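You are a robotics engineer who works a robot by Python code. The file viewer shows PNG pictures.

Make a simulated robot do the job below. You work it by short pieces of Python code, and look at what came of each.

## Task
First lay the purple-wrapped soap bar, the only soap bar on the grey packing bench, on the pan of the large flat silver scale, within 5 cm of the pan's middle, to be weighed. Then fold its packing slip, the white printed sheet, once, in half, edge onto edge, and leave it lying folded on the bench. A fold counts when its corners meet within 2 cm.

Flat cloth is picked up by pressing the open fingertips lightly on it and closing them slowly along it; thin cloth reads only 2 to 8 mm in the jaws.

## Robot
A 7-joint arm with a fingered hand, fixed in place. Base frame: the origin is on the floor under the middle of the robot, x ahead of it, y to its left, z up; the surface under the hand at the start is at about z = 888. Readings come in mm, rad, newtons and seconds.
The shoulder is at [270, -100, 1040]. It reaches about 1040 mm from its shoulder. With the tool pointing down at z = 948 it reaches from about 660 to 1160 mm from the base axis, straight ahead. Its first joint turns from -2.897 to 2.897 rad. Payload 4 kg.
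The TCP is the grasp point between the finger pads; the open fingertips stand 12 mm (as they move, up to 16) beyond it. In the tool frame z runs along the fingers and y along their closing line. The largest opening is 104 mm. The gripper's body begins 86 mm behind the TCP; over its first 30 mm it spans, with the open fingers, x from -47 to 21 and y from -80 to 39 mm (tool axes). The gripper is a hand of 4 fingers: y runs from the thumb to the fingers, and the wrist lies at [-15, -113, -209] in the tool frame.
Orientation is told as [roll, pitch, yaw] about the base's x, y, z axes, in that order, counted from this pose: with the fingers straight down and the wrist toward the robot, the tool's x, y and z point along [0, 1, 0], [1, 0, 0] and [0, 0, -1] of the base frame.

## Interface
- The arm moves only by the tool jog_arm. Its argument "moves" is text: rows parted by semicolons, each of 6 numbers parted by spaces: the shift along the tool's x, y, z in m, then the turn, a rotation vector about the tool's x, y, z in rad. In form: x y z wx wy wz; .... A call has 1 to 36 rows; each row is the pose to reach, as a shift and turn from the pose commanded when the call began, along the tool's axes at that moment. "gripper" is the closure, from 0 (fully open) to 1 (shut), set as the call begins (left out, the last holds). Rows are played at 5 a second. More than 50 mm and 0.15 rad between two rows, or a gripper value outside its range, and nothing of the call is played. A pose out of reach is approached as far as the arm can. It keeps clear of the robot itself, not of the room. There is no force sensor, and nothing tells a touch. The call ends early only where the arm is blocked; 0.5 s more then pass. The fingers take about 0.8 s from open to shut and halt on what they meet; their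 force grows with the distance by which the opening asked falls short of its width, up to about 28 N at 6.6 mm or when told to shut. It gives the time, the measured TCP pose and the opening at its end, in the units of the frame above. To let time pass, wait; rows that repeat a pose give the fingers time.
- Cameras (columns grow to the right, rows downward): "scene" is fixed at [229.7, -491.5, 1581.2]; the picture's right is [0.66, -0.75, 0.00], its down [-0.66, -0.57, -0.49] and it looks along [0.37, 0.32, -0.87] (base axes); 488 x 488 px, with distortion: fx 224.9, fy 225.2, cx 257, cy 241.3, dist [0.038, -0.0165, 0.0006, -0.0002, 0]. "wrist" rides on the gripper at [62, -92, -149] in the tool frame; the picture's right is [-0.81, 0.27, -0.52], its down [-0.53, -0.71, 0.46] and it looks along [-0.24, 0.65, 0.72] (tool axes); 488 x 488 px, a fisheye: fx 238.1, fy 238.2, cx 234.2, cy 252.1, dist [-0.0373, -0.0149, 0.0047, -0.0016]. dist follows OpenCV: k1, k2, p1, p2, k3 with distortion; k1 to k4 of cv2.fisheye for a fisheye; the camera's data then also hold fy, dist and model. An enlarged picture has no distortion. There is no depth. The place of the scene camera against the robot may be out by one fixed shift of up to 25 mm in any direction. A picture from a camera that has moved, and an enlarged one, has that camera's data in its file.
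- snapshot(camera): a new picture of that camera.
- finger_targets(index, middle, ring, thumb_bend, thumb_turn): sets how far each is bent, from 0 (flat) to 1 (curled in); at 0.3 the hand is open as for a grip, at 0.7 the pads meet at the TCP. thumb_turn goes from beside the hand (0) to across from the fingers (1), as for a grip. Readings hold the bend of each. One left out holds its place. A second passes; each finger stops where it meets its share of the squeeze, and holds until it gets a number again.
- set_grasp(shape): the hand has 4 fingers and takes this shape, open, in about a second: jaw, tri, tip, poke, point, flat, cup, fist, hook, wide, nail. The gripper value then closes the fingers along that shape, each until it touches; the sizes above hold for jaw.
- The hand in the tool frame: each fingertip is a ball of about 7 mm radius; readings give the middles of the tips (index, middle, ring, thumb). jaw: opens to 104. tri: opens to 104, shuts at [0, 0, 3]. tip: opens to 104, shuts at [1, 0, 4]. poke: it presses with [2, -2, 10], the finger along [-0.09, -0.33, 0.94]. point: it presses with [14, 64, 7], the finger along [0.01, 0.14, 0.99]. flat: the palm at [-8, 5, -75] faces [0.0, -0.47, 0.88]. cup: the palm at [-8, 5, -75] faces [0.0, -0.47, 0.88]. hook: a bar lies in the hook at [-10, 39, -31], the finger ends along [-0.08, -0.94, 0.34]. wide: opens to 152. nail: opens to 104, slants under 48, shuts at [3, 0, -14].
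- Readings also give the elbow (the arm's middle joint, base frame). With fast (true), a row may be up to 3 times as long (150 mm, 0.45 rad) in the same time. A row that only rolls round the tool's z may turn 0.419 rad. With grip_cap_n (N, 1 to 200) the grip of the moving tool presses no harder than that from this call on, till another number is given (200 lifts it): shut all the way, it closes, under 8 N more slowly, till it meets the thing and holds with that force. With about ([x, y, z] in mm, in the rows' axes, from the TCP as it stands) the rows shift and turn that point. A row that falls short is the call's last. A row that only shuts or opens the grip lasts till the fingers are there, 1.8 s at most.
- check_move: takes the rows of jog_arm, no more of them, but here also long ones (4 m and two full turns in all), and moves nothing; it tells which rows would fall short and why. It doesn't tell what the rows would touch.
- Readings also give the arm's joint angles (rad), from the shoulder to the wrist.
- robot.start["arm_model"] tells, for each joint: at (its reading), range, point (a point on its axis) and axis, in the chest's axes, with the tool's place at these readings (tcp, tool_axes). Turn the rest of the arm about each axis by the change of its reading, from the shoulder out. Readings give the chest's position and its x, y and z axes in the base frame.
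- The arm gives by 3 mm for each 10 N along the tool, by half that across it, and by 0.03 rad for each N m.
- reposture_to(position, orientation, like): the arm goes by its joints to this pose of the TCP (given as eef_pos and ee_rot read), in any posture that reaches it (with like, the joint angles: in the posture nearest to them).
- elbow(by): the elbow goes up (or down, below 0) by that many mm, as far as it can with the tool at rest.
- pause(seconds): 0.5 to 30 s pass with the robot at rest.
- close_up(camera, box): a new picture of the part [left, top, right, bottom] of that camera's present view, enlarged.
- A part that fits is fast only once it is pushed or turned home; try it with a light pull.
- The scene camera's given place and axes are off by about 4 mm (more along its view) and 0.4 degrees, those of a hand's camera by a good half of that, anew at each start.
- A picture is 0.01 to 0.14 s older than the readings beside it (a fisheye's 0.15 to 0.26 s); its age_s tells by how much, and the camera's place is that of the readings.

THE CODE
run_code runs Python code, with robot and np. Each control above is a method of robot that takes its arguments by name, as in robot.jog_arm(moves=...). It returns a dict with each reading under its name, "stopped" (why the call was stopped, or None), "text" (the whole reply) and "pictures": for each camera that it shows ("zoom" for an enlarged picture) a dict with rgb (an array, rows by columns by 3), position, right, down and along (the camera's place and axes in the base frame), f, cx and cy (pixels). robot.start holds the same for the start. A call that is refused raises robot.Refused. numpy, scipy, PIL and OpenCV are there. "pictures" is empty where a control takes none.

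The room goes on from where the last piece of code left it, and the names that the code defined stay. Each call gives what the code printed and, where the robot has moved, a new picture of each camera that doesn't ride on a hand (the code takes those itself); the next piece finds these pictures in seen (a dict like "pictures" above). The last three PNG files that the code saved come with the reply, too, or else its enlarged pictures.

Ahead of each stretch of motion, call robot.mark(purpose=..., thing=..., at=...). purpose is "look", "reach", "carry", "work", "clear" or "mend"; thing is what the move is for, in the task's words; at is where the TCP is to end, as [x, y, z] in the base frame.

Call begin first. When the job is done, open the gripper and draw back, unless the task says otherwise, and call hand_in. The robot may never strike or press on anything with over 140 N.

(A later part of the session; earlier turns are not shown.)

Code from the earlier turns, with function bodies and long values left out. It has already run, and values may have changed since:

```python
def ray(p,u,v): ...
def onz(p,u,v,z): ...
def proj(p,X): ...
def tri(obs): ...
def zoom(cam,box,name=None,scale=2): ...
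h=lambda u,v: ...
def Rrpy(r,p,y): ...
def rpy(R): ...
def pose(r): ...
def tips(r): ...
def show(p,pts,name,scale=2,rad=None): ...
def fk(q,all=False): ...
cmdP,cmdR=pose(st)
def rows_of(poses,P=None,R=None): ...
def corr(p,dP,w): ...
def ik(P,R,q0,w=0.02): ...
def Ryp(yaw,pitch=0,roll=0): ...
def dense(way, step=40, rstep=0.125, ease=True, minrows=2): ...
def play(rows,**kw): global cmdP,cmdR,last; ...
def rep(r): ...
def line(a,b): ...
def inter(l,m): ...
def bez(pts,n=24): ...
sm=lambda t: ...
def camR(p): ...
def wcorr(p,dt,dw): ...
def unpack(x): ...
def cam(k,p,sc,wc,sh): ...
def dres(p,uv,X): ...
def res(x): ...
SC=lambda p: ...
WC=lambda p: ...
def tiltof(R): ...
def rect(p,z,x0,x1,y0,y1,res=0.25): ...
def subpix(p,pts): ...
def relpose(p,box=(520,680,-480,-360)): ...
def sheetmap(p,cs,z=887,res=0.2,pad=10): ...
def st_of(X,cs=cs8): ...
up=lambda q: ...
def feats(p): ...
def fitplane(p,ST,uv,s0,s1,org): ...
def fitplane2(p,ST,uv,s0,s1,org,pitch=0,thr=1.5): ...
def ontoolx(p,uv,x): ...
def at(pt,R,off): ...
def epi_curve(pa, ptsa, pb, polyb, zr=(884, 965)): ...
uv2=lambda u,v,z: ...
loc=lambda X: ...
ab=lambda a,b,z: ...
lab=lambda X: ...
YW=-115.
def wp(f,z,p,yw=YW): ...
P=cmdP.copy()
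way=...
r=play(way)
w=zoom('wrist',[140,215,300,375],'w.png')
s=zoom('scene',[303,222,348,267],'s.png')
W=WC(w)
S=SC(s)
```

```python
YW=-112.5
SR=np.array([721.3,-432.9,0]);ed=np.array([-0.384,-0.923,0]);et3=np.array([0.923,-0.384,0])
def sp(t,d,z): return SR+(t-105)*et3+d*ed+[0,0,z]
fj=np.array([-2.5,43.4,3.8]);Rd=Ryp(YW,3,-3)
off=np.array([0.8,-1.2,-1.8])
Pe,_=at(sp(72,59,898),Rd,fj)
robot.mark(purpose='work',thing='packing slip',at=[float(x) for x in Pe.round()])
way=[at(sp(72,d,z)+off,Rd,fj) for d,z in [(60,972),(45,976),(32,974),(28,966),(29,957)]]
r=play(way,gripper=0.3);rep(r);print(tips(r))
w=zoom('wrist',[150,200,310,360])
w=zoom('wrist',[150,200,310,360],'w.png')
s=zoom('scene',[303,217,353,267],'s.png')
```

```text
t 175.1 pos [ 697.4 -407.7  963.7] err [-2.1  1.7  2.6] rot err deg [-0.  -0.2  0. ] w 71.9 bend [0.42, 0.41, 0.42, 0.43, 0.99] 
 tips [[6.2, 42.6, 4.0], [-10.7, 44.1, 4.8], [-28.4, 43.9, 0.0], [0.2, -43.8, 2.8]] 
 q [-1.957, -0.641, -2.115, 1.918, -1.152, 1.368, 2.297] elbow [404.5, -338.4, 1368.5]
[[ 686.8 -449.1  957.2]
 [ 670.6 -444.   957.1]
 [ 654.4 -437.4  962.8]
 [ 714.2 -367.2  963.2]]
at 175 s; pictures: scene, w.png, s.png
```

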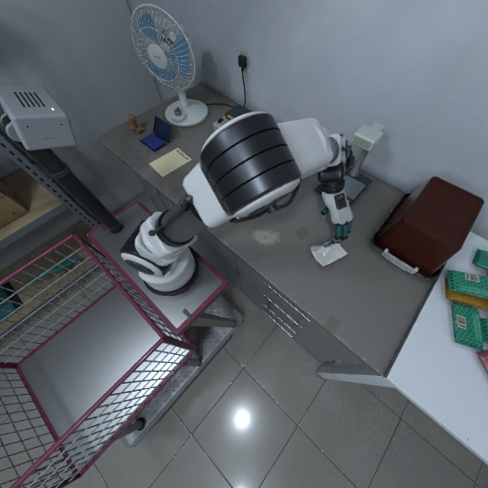

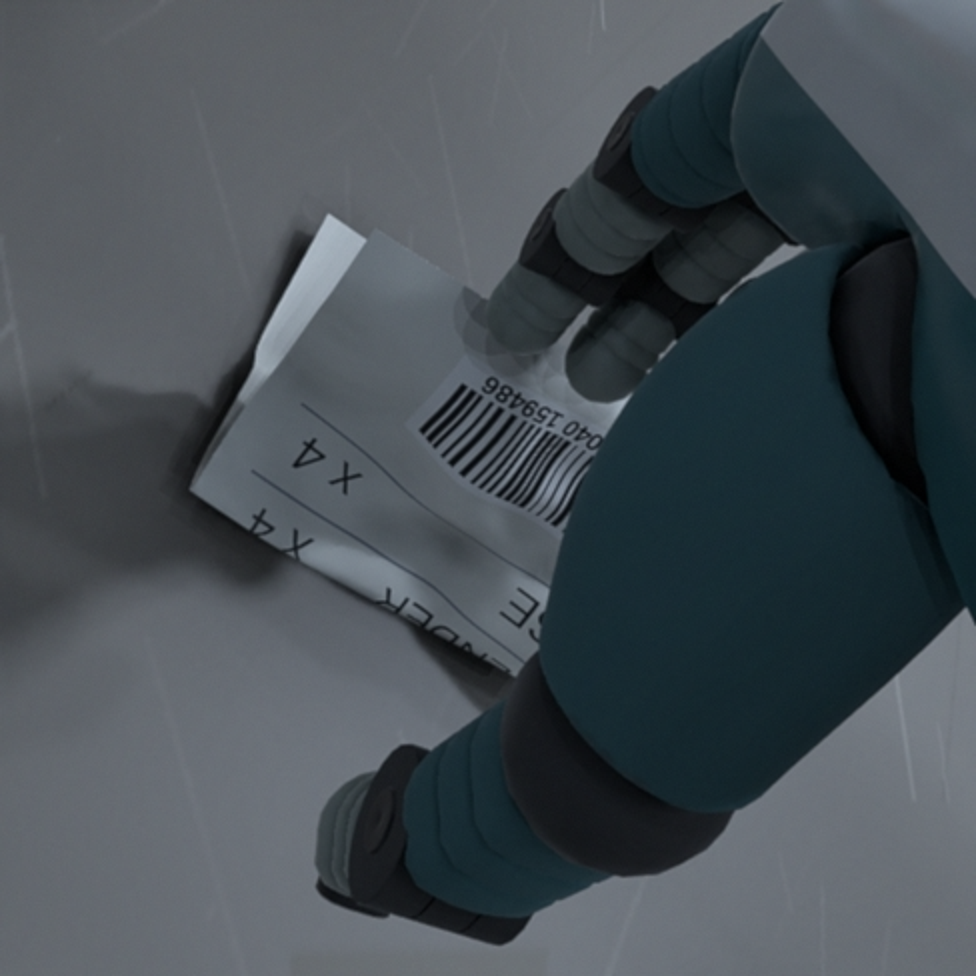

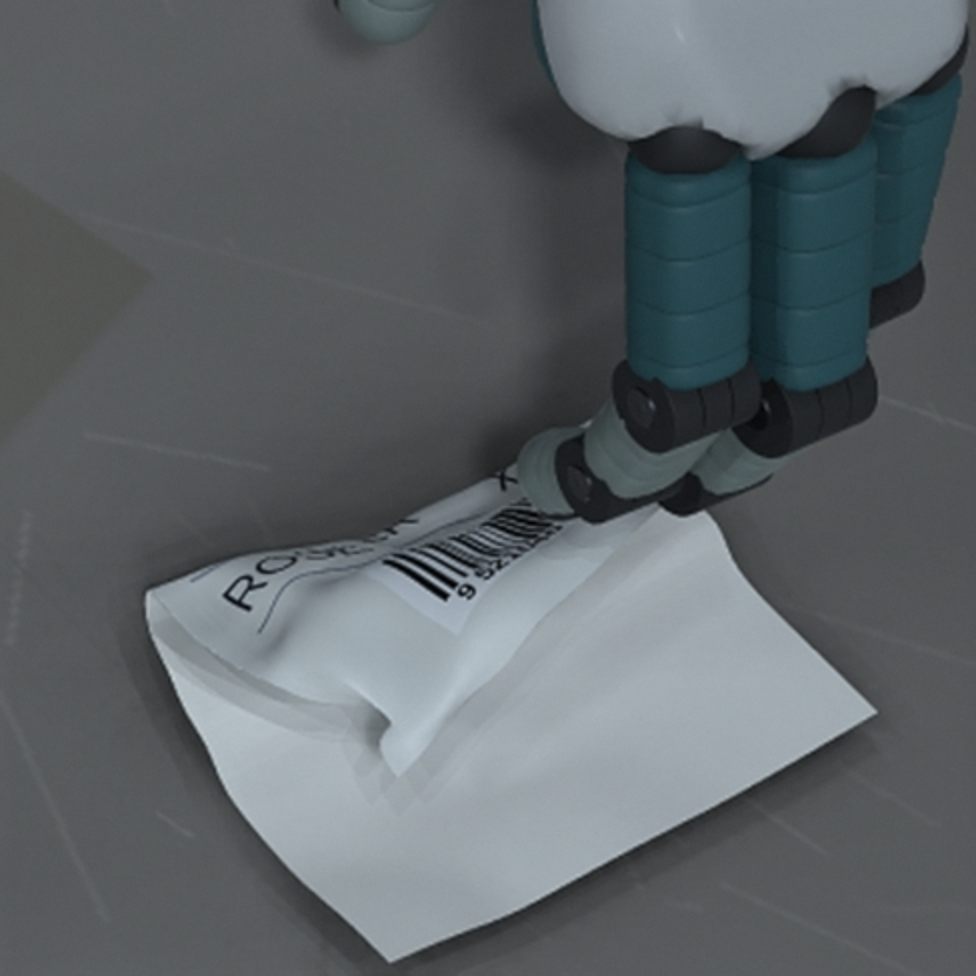

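```python
off=np.array([1.5,-1.2,-2.0])
way=[at(sp(72,d,z)+off,Rd,fj) for d,z in [(30,951),(35,943),(43,932),(50,920),(55,909),(57,901),(57.5,896)]]
r=play(way);rep(r);print(tips(r))
w=zoom('wrist',[150,200,310,360])
w=zoom('wrist',[150,200,310,360],'w.png')
s=zoom('scene',[303,217,353,267],'s.png')
```

```text
t 176.9 pos [ 686.8 -434.8  903.1] err [-2.5  0.9  3.2] rot err deg [ 0.  -0.   0.2] w 71.5 bend [0.42, 0.42, 0.42, 0.43, 0.99] 
 tips [[6.2, 42.6, 4.0], [-10.7, 44.1, 4.8], [-28.4, 43.9, 0.0], [0.2, -43.8, 2.8]] 
 q [-1.957, -0.737, -2.189, 1.955, -1.272, 1.302, 2.368] elbow [414.2, -367.0, 1340.0]
[[ 676.3 -476.2  896.5]
 [ 660.1 -471.2  896.5]
 [ 643.9 -464.7  902.2]
 [ 703.5 -394.2  902.6]]
at 177 s; pictures: scene, w.png, s.png
```

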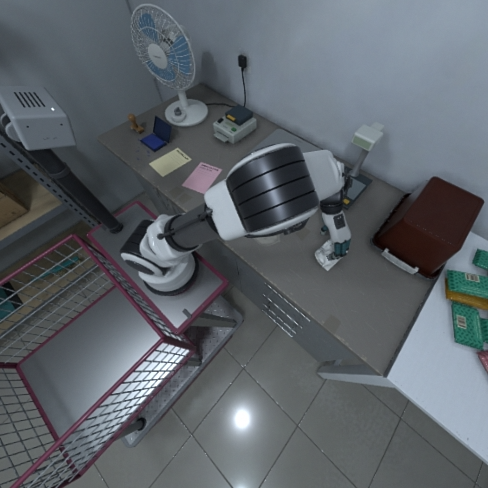

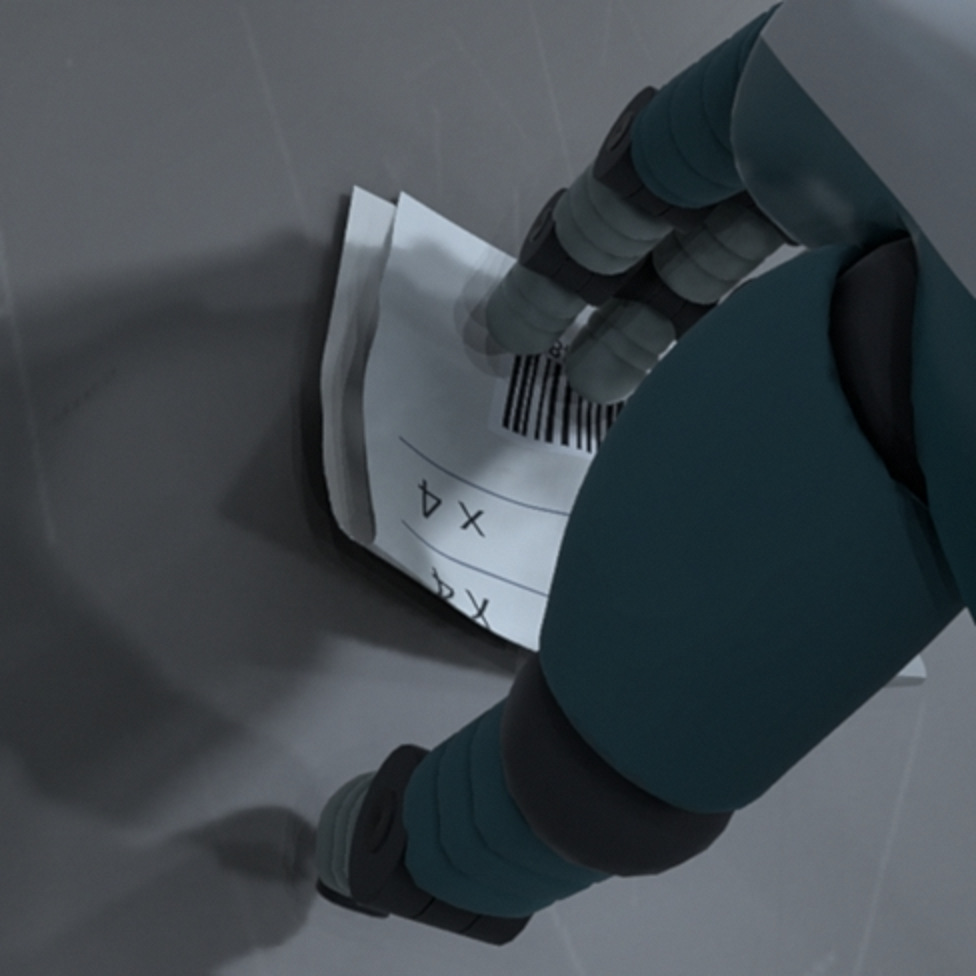

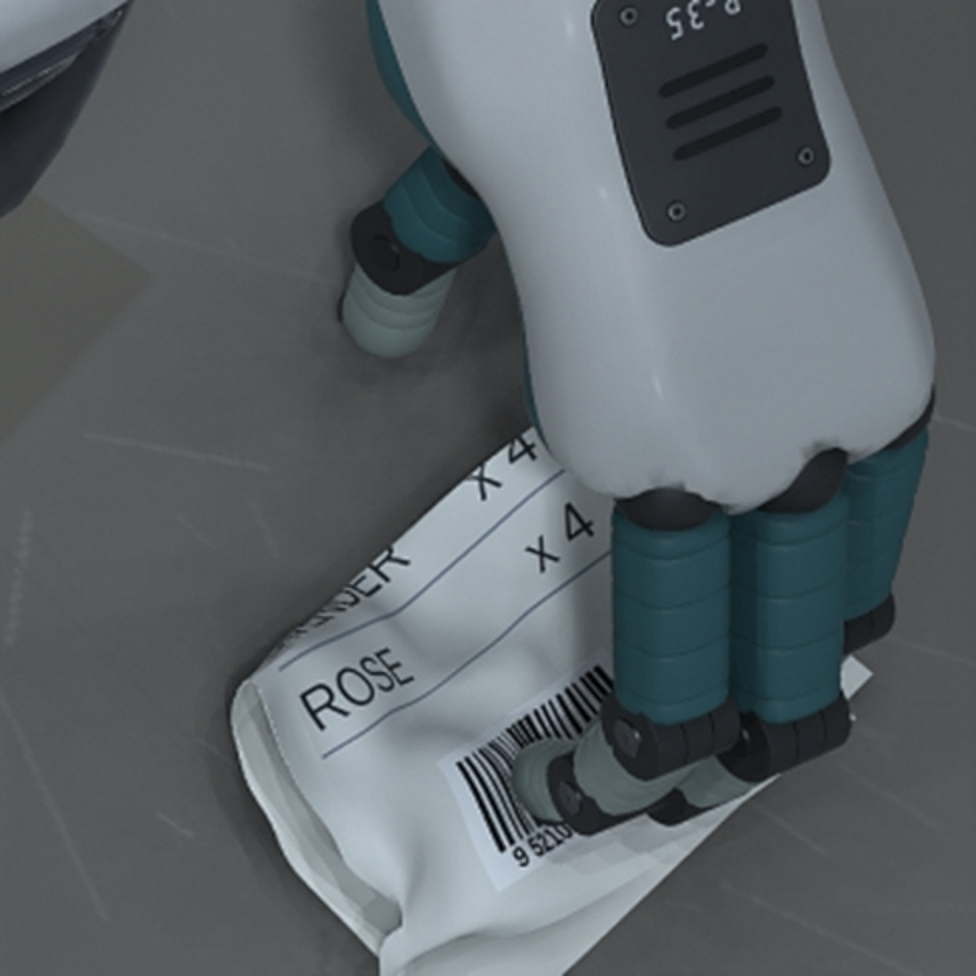

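```python
W=WC(w);
s=zoom('scene',[308,228,353,273],'s.png');S=SC(s)
w2=zoom('wrist',[190,210,330,350],'w2.png')
print(W['position'])
for nm,uv in dict(spineR=(345,535),spR2=(373,542),BR=(402,191),TR=(355,185),sp=(537,650),spL=(926,678)).items():
    print(nm,[onz(W,*h(*uv),z).round(1).tolist() for z in (890,895,900,910,920)])
```

```text
[ 782.5 -380.4 1053.2]
spineR [[705.2, -434.8, 890.0], [707.6, -433.1, 895.0], [710.0, -431.4, 900.0], [714.7, -428.1, 910.0], [719.4, -424.8, 920.0]]
spR2 [[700.7, -434.4, 890.0], [703.2, -432.7, 895.0], [705.7, -431.1, 900.0], [710.7, -427.8, 910.0], [715.7, -424.5, 920.0]]
BR [[697.6, -495.8, 890.0], [700.2, -492.2, 895.0], [702.8, -488.7, 900.0], [708.0, -481.6, 910.0], [713.2, -474.6, 920.0]]
TR [[706.3, -494.1, 890.0], [708.7, -490.6, 895.0], [711.0, -487.1, 900.0], [715.7, -480.1, 910.0], [720.3, -473.2, 920.0]]
sp [[672.2, -421.7, 890.0], [675.6, -420.4, 895.0], [679.0, -419.1, 900.0], [685.7, -416.6, 910.0], [692.5, -414.1, 920.0]]
spL [[584.1, -425.3, 890.0], [590.2, -424.0, 895.0], [596.3, -422.6, 900.0], [608.4, -419.8, 910.0], [620.6, -417.1, 920.0]]
at 177 s; pictures: s.png, w2.png
```

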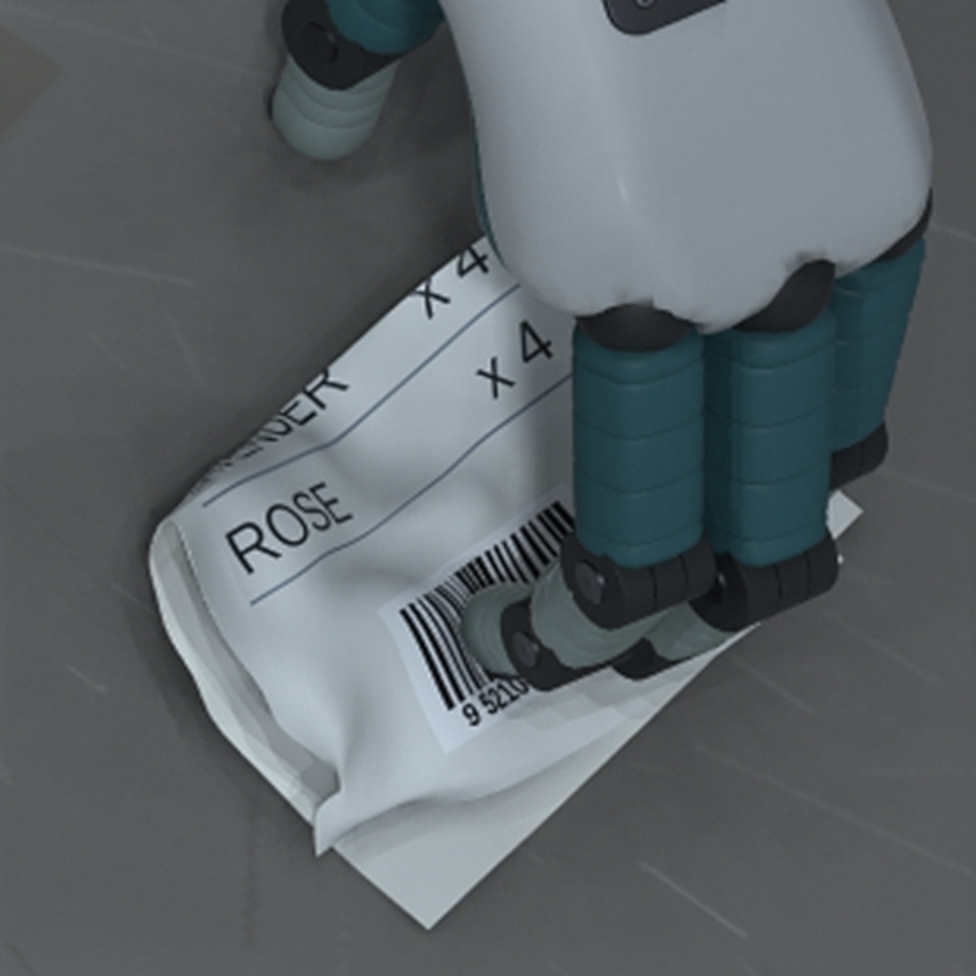

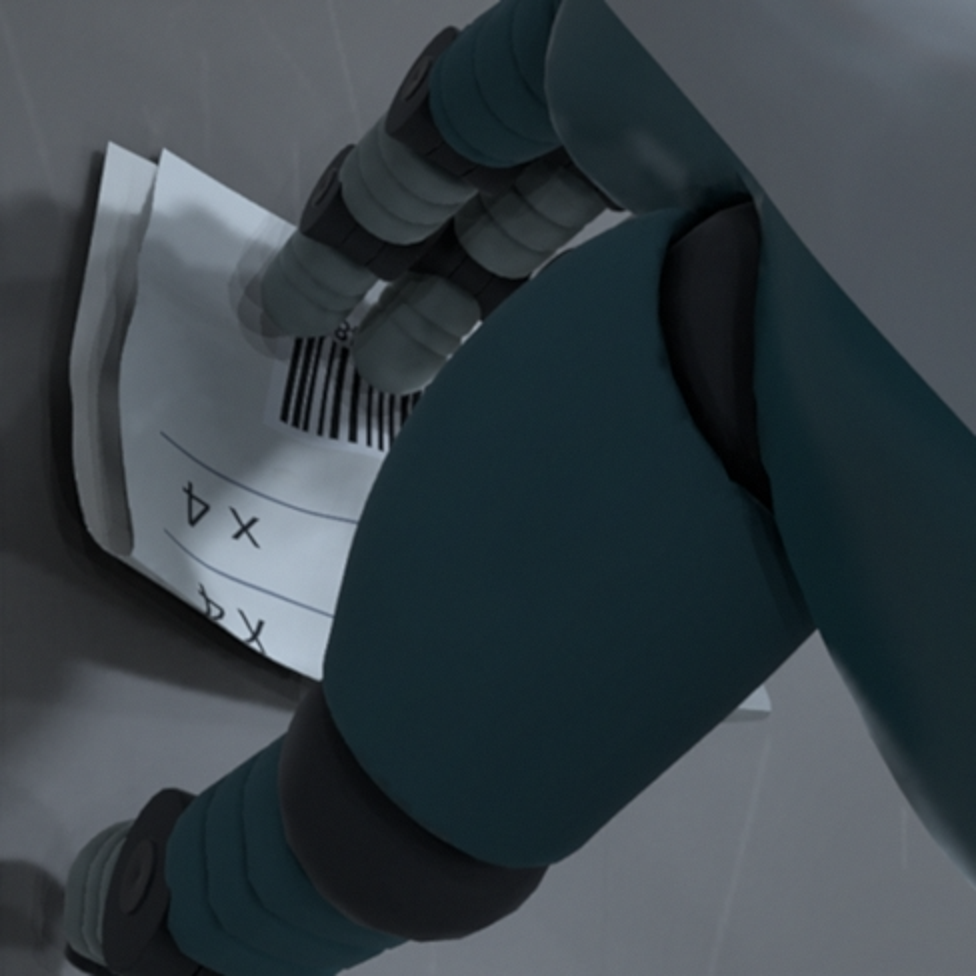

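```python
for nm,a,b in [('spineL',(926,678),(170,520)),('TR',(355,185),(864,511)),('BR',(402,191),(844,560))]:
    X,e=tri([(W,*h(*a)),(S,*h(*b))]);print(nm,X.round(1),np.round(e,2))
print('spine',epi_curve(S,[(300,388),(350,348),(420,290),(485,237)],W,[(345,535),(373,550),(440,597),(537,650),(700,690),(926,680)]))
for nm,uv in dict(BL=(318,858),TL=(429,930),kL=(335,795)).items():
    print(nm,[onz(S,*h(*uv),z).round(1).tolist() for z in (890,895,900,910)])
```

```text
spineL [ 617.7 -417.8  917.6] [0.1 0.1]
TR [ 706.4 -494.6  889.8] [0.4 0.4]
BR [ 697.3 -496.7  889.2] [0.3 0.3]
spine [[ 661.5 -417.9  898.2    0.2]
 [ 673.6 -419.6  896.8    0.1]
 [ 687.8 -422.4  899.8    0.2]
 [ 700.1 -425.3  903.8    0.4]]
BL [[600.9, -463.5, 890.0], [598.3, -463.8, 895.0], [595.7, -464.0, 900.0], [590.5, -464.4, 910.0]]
TL [[602.2, -482.3, 890.0], [599.5, -482.4, 895.0], [596.9, -482.5, 900.0], [591.6, -482.6, 910.0]]
kL [[611.3, -459.8, 890.0], [608.6, -460.0, 895.0], [605.9, -460.3, 900.0], [600.5, -460.7, 910.0]]
at 177 s; pictures: none, as the robot has not moved
```

```python
robot.mark(purpose='mend',thing='packing slip',at=[689,-423,902])
P=cmdP.copy();bk=np.array([0.17,0.985,0])
way=[(P+[0,0,-3],cmdR),(P+[0,0,-6],cmdR),(P+[0,0,-6]+2*bk,cmdR),(P+[0,0,-6]+6*bk,cmdR),(P+[0,0,-6]+11*bk,cmdR),(P+[0,0,-6]+15*bk,cmdR)]
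r=play(way);rep(r);print(tips(r))
w=zoom('wrist',[150,200,310,360])
w=zoom('wrist',[150,200,310,360],'w.png')
s=zoom('scene',[305,225,350,270],'s.png')
```

```text
t 178.5 pos [ 689.  -423.1  899.6] err [-2.8 -2.2  5.7] rot err deg [-1.5  0.3  0.1] w 74.3 bend [0.4, 0.4, 0.42, 0.43, 0.99] 
 tips [[5.5, 45.4, 3.8], [-11.0, 46.6, 3.8], [-28.4, 43.9, 0.0], [0.2, -43.8, 2.8]] 
 q [-1.99, -0.738, -2.194, 1.969, -1.283, 1.323, 2.41] elbow [426.2, -360.0, 1338.2]
[[ 676.7 -467.   894.4]
 [ 661.  -461.9  895.1]
 [ 646.1 -452.9  899.8]
 [ 705.7 -382.6  897.9]]
at 179 s; pictures: scene, w.png, s.png
```

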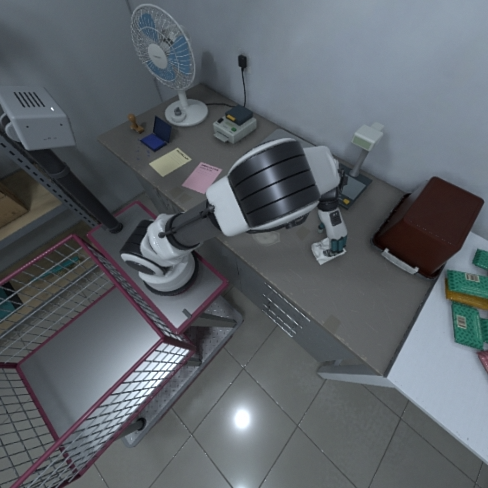

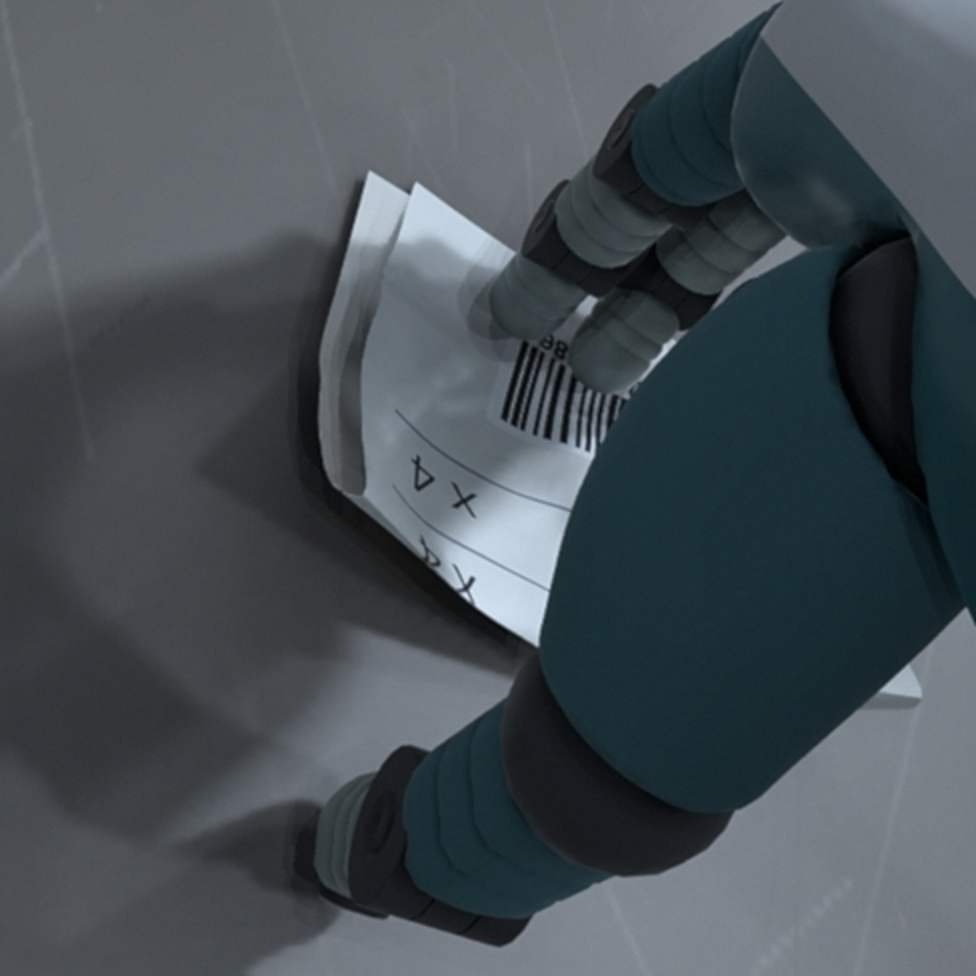

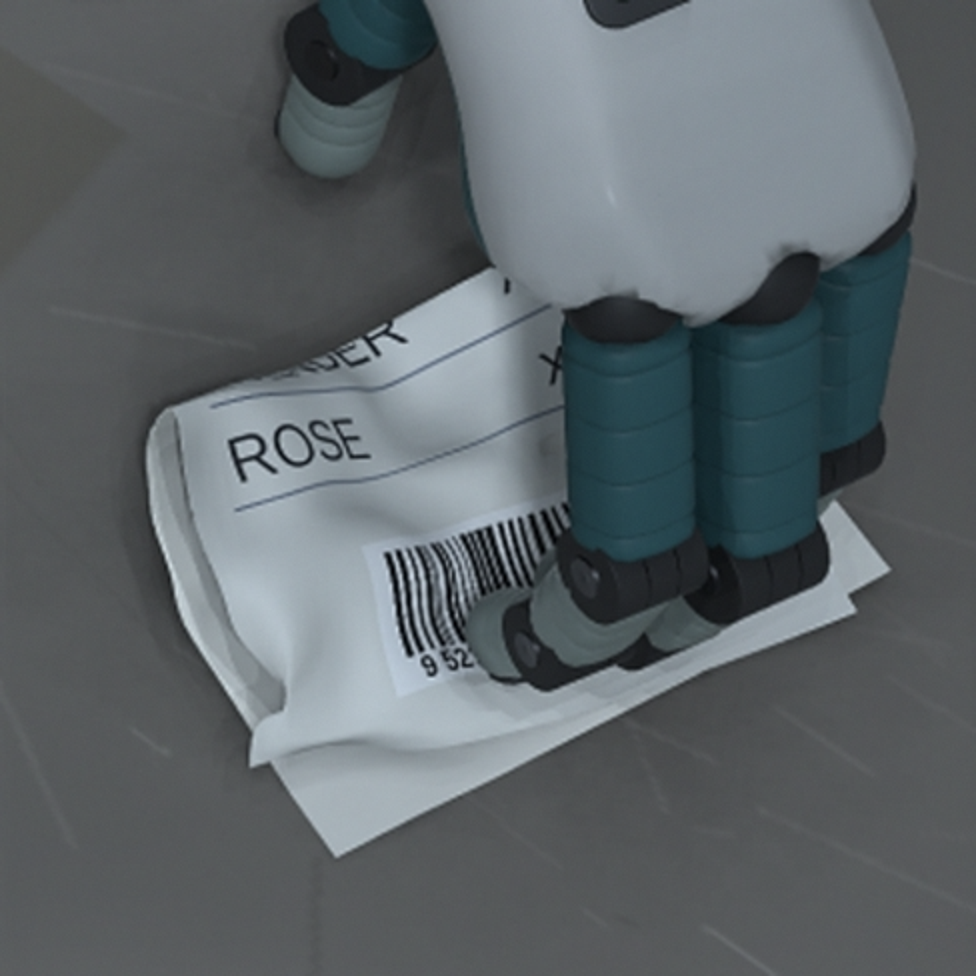

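```python
W=WC(w);S=SC(s)
for nm,a,b in [('spineL',(921,698),(170,408)),('TR',(369,170),(891,570)),('BR',(416,181),(857,612))]:
    X,e=tri([(W,*h(*a)),(S,*h(*b))]);print(nm,X.round(1),np.round(e,2))
print('spine',epi_curve(S,[(240,378),(320,350),(400,312),(450,288),(492,267)],W,[(333,483),(365,497),(440,577),(480,610),(540,648),(700,700),(921,700)]))
for nm,uv in dict(BL=(249,768),TL=(336,858)).items():
    print(nm,[onz(S,*h(*uv),z).round(1).tolist() for z in (890,895,900,910)])
print('spR',[onz(W,*h(345,490),z).round(1).tolist() for z in (900,905,910,915,920)])
print(cmdP,cmdP+cmdR@fj)
```

```text
spineL [ 632.3 -397.4  925.3] [2.7 2.7]
TR [ 705.3 -489.8  887. ] [0.5 0.5]
BR [ 695.8 -490.1  887. ] [0.1 0.1]
spine [[ 644.8 -399.3  922.5    0.1]
 [ 668.2 -403.2  904.8    0.1]
 [ 685.  -408.3  900.8    0.3]
 [ 693.8 -411.9  901.     0.4]
 [ 700.5 -414.9  902.5    0.3]]
BL [[608.8, -434.2, 890.0], [606.2, -434.7, 895.0], [603.5, -435.1, 900.0], [598.1, -436.0, 910.0]]
TL [[605.1, -452.5, 890.0], [602.5, -452.8, 895.0], [599.8, -453.1, 900.0], [594.5, -453.7, 910.0]]
spR [[713.7, -425.7, 900.0], [716.2, -423.7, 905.0], [718.6, -421.7, 910.0], [721.0, -419.6, 915.0], [723.4, -417.6, 920.0]]
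[ 691.8 -420.9  893.9] [ 672.8 -459.7  888. ]
at 179 s; pictures: none, as the robot has not moved
```

```python
robot.mark(purpose='mend',thing='packing slip',at=[690,-424,900])
fj=np.array([-2.5,45,3.8])
ptc=np.array([670.8,-464.5,890.5])   # commanded place of the pads, without the sideways drag
r=play([at(ptc+[0.8,2,-1],Ryp(YW,6,-3),fj),at(ptc,Ryp(YW,12,-3),fj),at(ptc,Ryp(YW,17,-3),fj),at(ptc,Ryp(YW,20,-3),fj)])
r=robot.finger_targets(thumb_bend=0.665,thumb_turn=1.0);last=r
rep(r);print(tips(r))
w=zoom('wrist',[150,200,310,360])
w=zoom('wrist',[150,200,310,360],'w.png')
s=zoom('scene',[305,225,350,270],'s.png')
```

```text
t 181.3 pos [ 687.7 -429.1  914.3] err [-1.3 -1.5  5. ] rot err deg [-0.8  0.1 -0.1] w 39.9 bend [0.43, 0.42, 0.42, 0.66, 1.0] 
 tips [[5.5, 40.9, 4.4], [-11.1, 42.7, 3.4], [-28.4, 43.9, 0.0], [-0.3, -14.4, 2.8]] 
 q [-1.777, -0.752, -2.068, 1.915, -1.084, 1.18, 2.161] elbow [363.9, -389.9, 1336.2]
[[ 678.4 -465.4  896.4]
 [ 662.2 -461.2  897.5]
 [ 645.4 -456.9  901.1]
 [ 692.9 -415.5  916.4]]
at 181 s; pictures: scene, w.png, s.png
```

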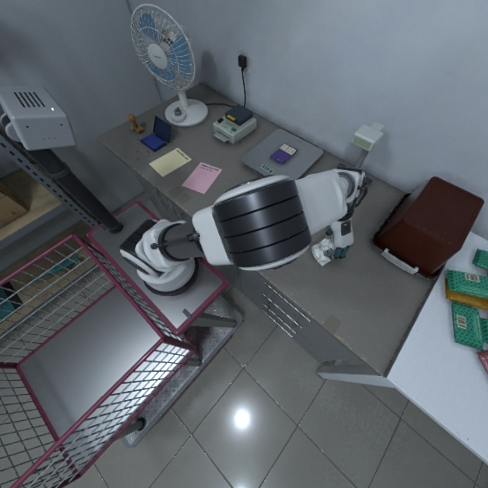

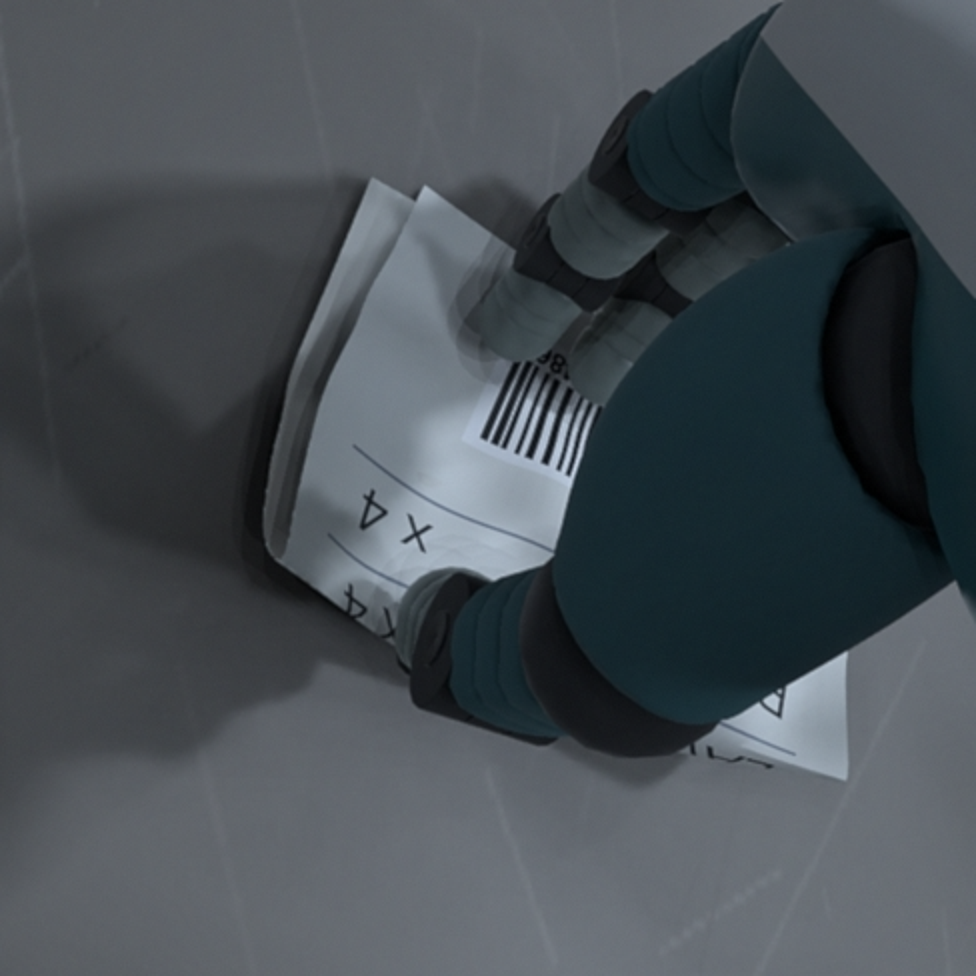

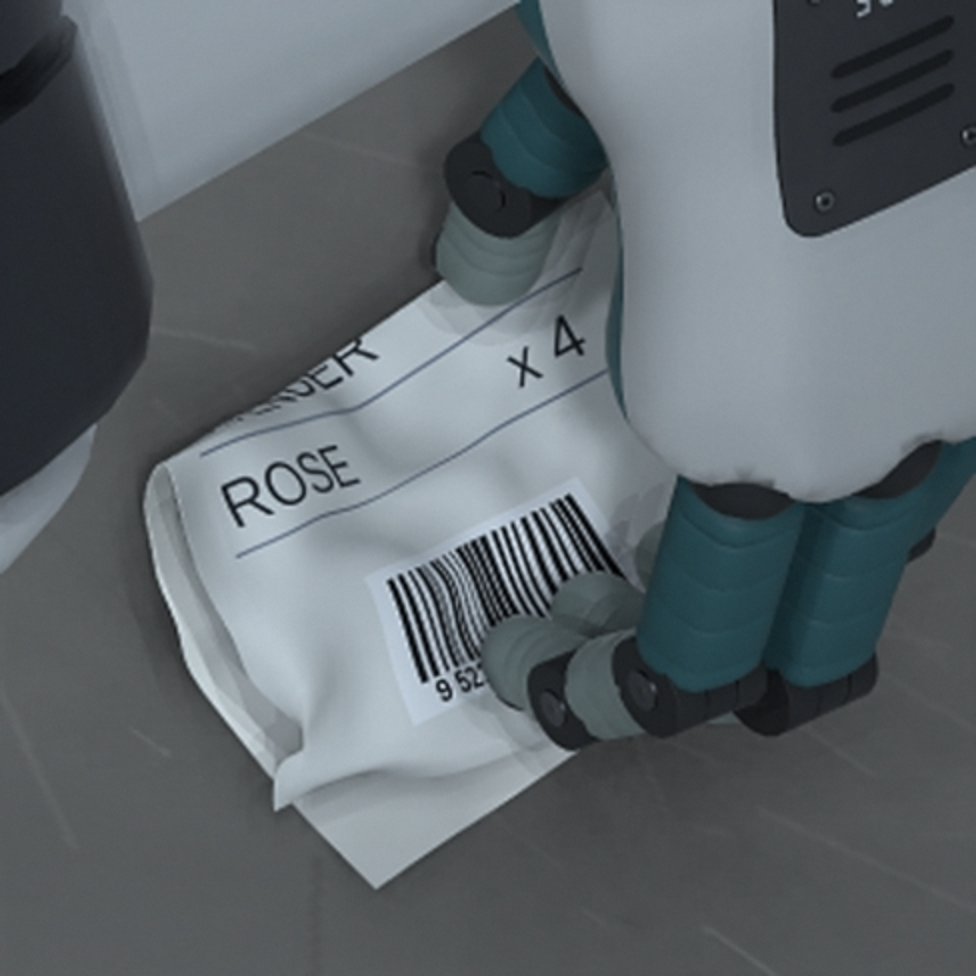

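```python
W=WC(w);S=SC(s)
print('spine',epi_curve(S,[(300,370),(350,340),(400,310),(440,283)],W,[(272,555),(340,607),(395,645),(520,710),(695,755),(847,780)]))
print('spineL',tri([(W,*h(847,780)),(S,*h(163,463))]))
print([onz(W,*h(395,645),z).round(1).tolist() for z in (895,900,905)])
P,R=pose(last);pc=P+R@fj
P2,R2=at(pc,Ryp(YW,-1,-3),fj);print(P2+R2@np.array([-0.3,-14.4,2.8]))
```

```text
spine [[ 665.7 -402.4  900.8    0. ]
 [ 676.7 -405.   898.8    0. ]
 [ 685.8 -408.   900.     0.2]
 [ 692.7 -410.3  902.2    0.1]]
spineL (array([ 625.7, -398.6,  921. ]), [np.float64(0.04688802415317914), np.float64(0.04688802415318298)])
[[692.6, -411.0, 895.0], [694.5, -411.2, 900.0], [696.4, -411.3, 905.0]]
[ 694.2 -412.2  895.8]
at 181 s; pictures: none, as the robot has not moved
```

```python
r=play([at(ptc,Ryp(YW,16,-3),fj),at(ptc,Ryp(YW,10,-3),fj),at(ptc+[0,0,-1],Ryp(YW,5,-3),fj),at(ptc+[0,0,-3],Ryp(YW,1.5,-3),fj),at(ptc+[0,0,-6],Ryp(YW,-0.3,-3),fj)])
rep(r);print(tips(r))
w=zoom('wrist',[150,200,310,360])
w=zoom('wrist',[150,200,310,360],'w.png')
s=zoom('scene',[305,225,350,270],'s.png')
```

```text
t 182.7 pos [ 691.4 -422.3  898.7] err [ 0.9  1.6 10.8] rot err deg [-0.4 -0.4  0.2] w 39.4 bend [0.43, 0.42, 0.42, 0.65, 1.0] 
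 tips [[6.1, 41.7, 3.6], [-10.4, 44.6, 4.0], [-28.4, 43.9, 0.0], [-0.5, -11.6, 1.7]] 
 q [-2.025, -0.733, -2.225, 1.972, -1.297, 1.328, 2.438] elbow [431.5, -357.1, 1339.6]
[[ 681.1 -463.2  895.2]
 [ 664.7 -459.6  895.5]
 [ 648.5 -452.1  900.3]
 [ 695.3 -411.4  896.9]]
at 183 s; pictures: scene, w.png, s.png
```

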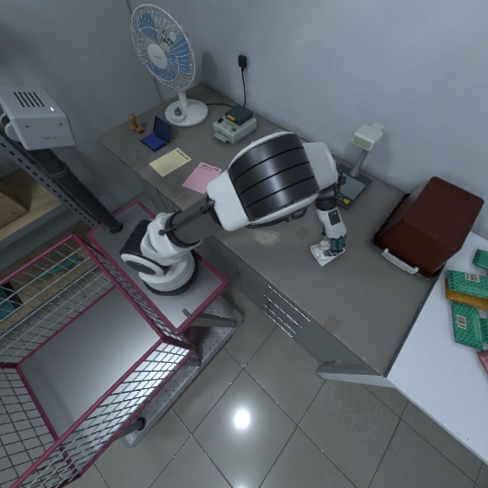

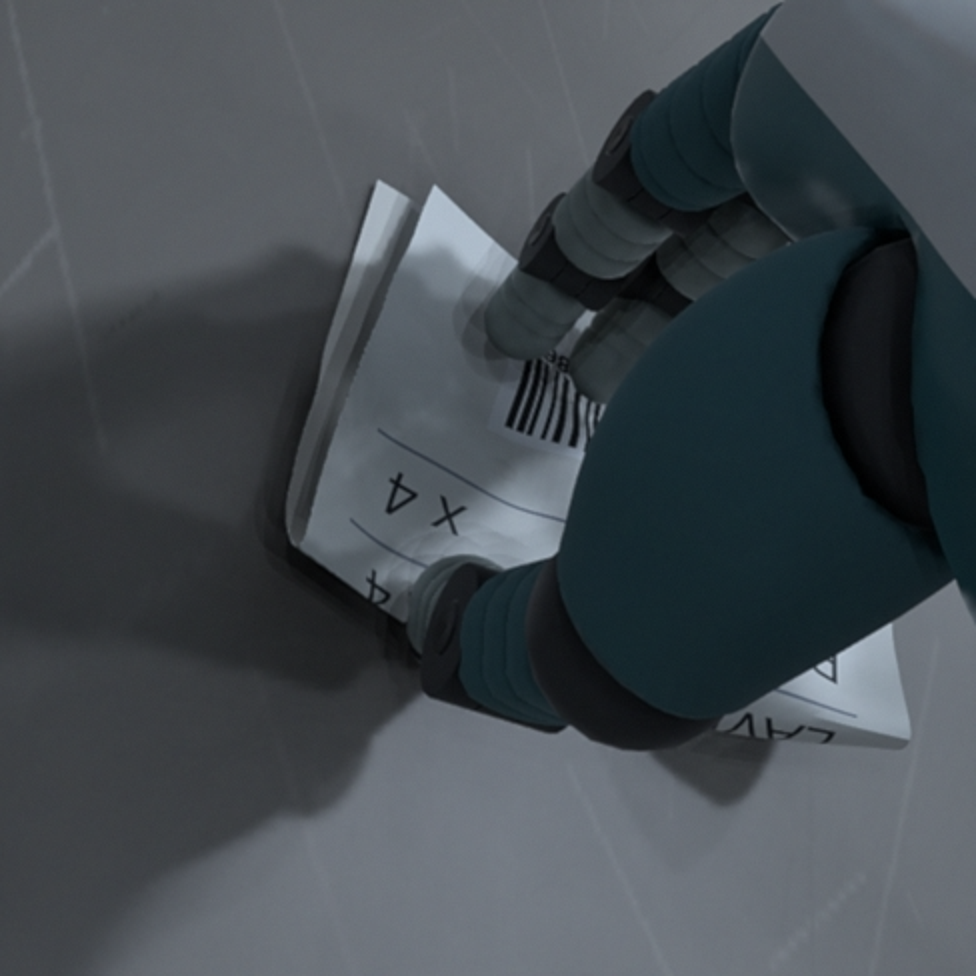

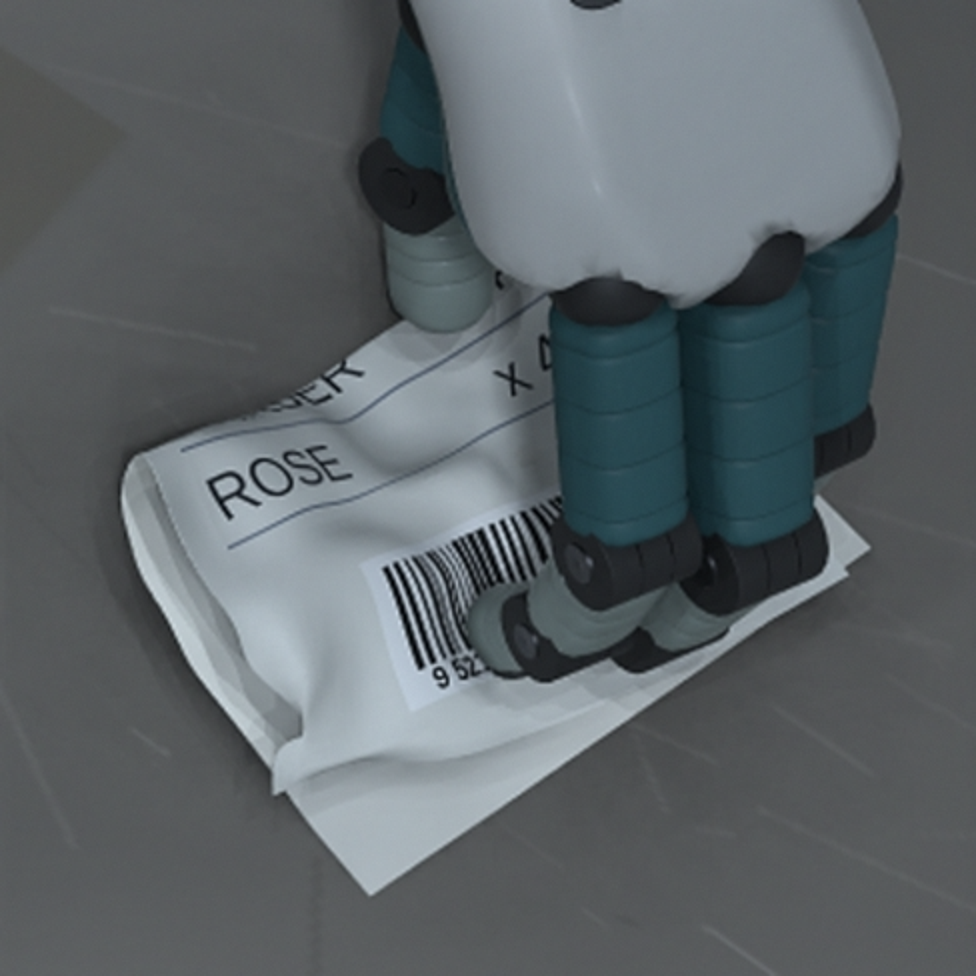

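```python
r=robot.finger_targets(index=0.55,middle=0.55,ring=0.55);last=r
rep(r);print(tips(r))
w=zoom('wrist',[150,200,310,360])
w=zoom('wrist',[150,200,310,360],'w.png')
s=zoom('scene',[305,225,350,270],'s.png')
```

```text
t 183.6 pos [ 690.5 -426.2  898.7] err [-0.  -2.3 10.8] rot err deg [-1.1 -0.3  0. ] w 32.6 bend [0.46, 0.46, 0.54, 0.66, 1.0] 
 tips [[6.0, 37.5, 4.2], [-11.7, 38.1, 4.5], [-28.5, 27.7, -1.2], [0.9, -10.2, 2.9]] 
 q [-2.028, -0.733, -2.232, 1.97, -1.306, 1.337, 2.442] elbow [433.3, -359.0, 1338.5]
[[ 681.5 -463.2  895. ]
 [ 664.9 -456.9  895.5]
 [ 653.7 -440.9  901.6]
 [ 695.1 -417.1  895.6]]
at 184 s; pictures: scene, w.png, s.png
```

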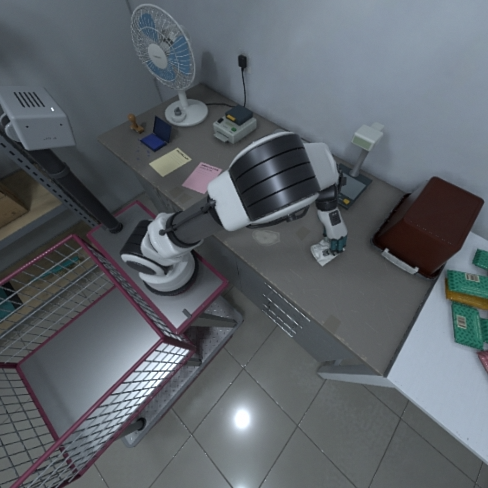

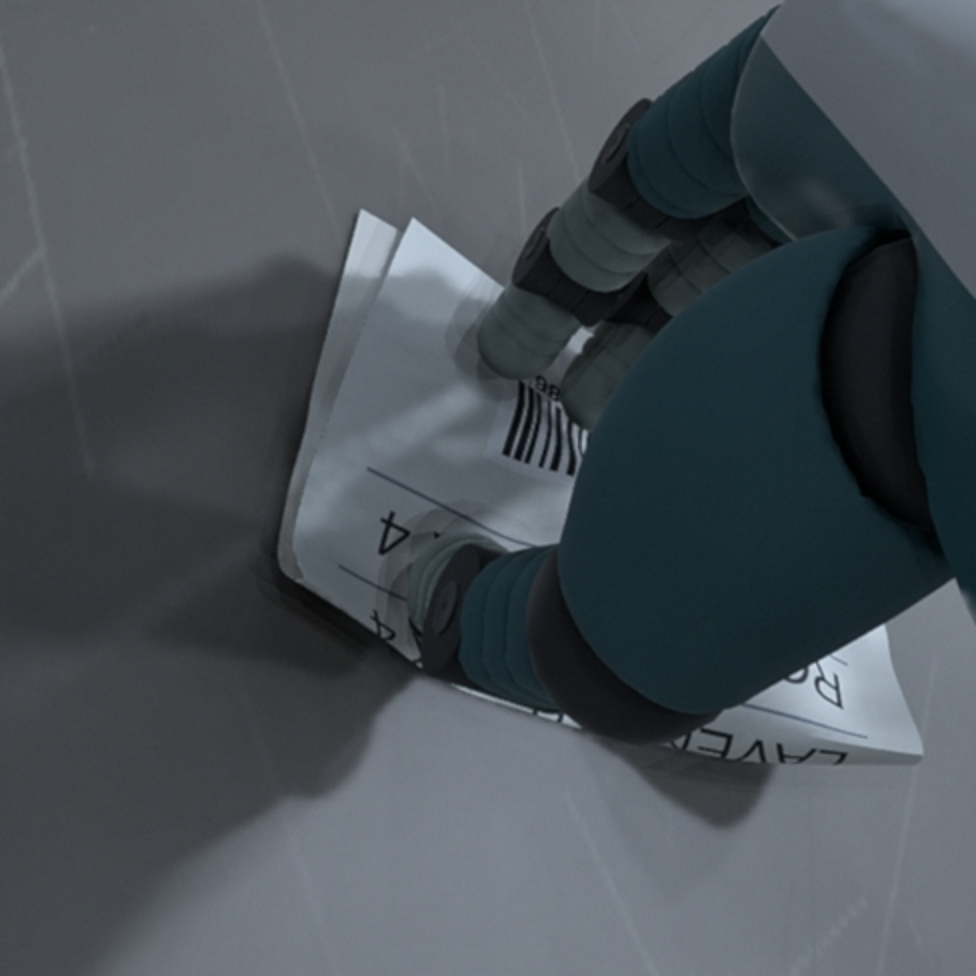

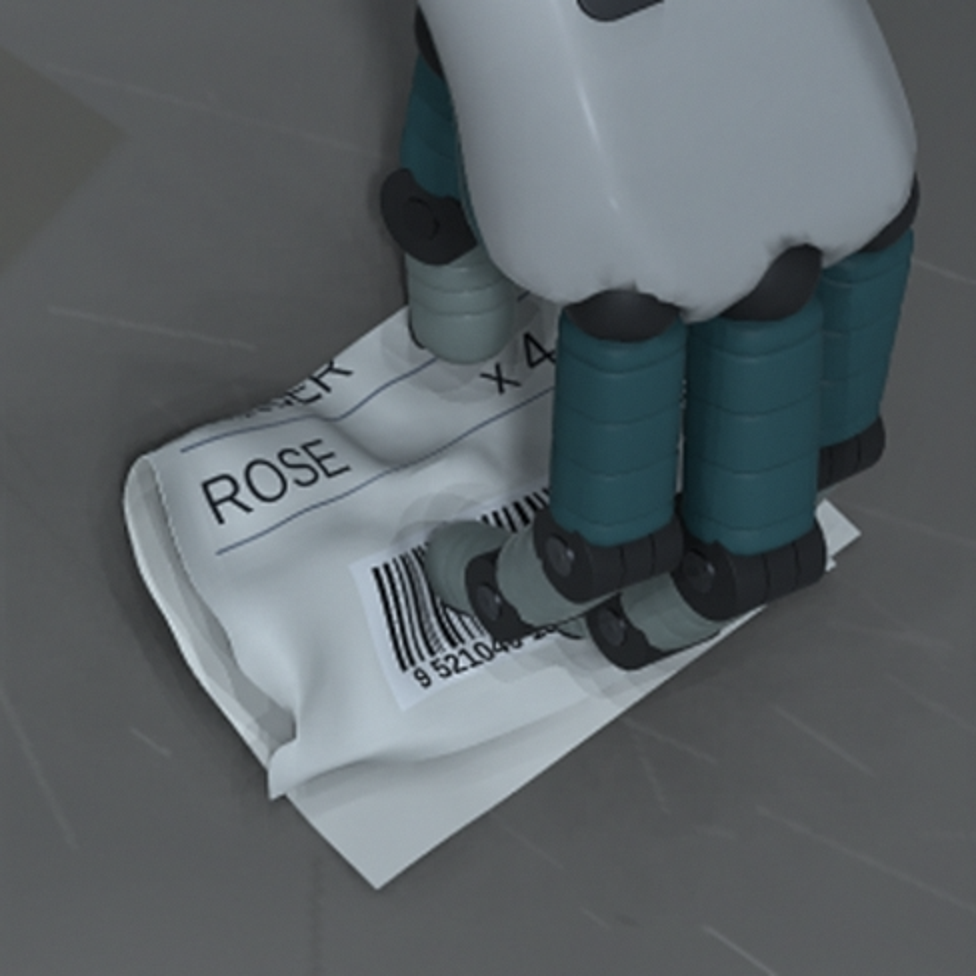

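```python
print(cmdP, cmdR)
pw=zoom('wrist',[130,180,330,380],'w0.png')
ps=zoom('scene',[295,215,360,280],'s0.png')
```

```text
[ 690.5 -423.9  887.9] [[ 0.9 -0.4 -0.1]
 [-0.4 -0.9  0. ]
 [-0.1  0.  -1. ]]
at 184 s; pictures: w0.png, s0.png
```

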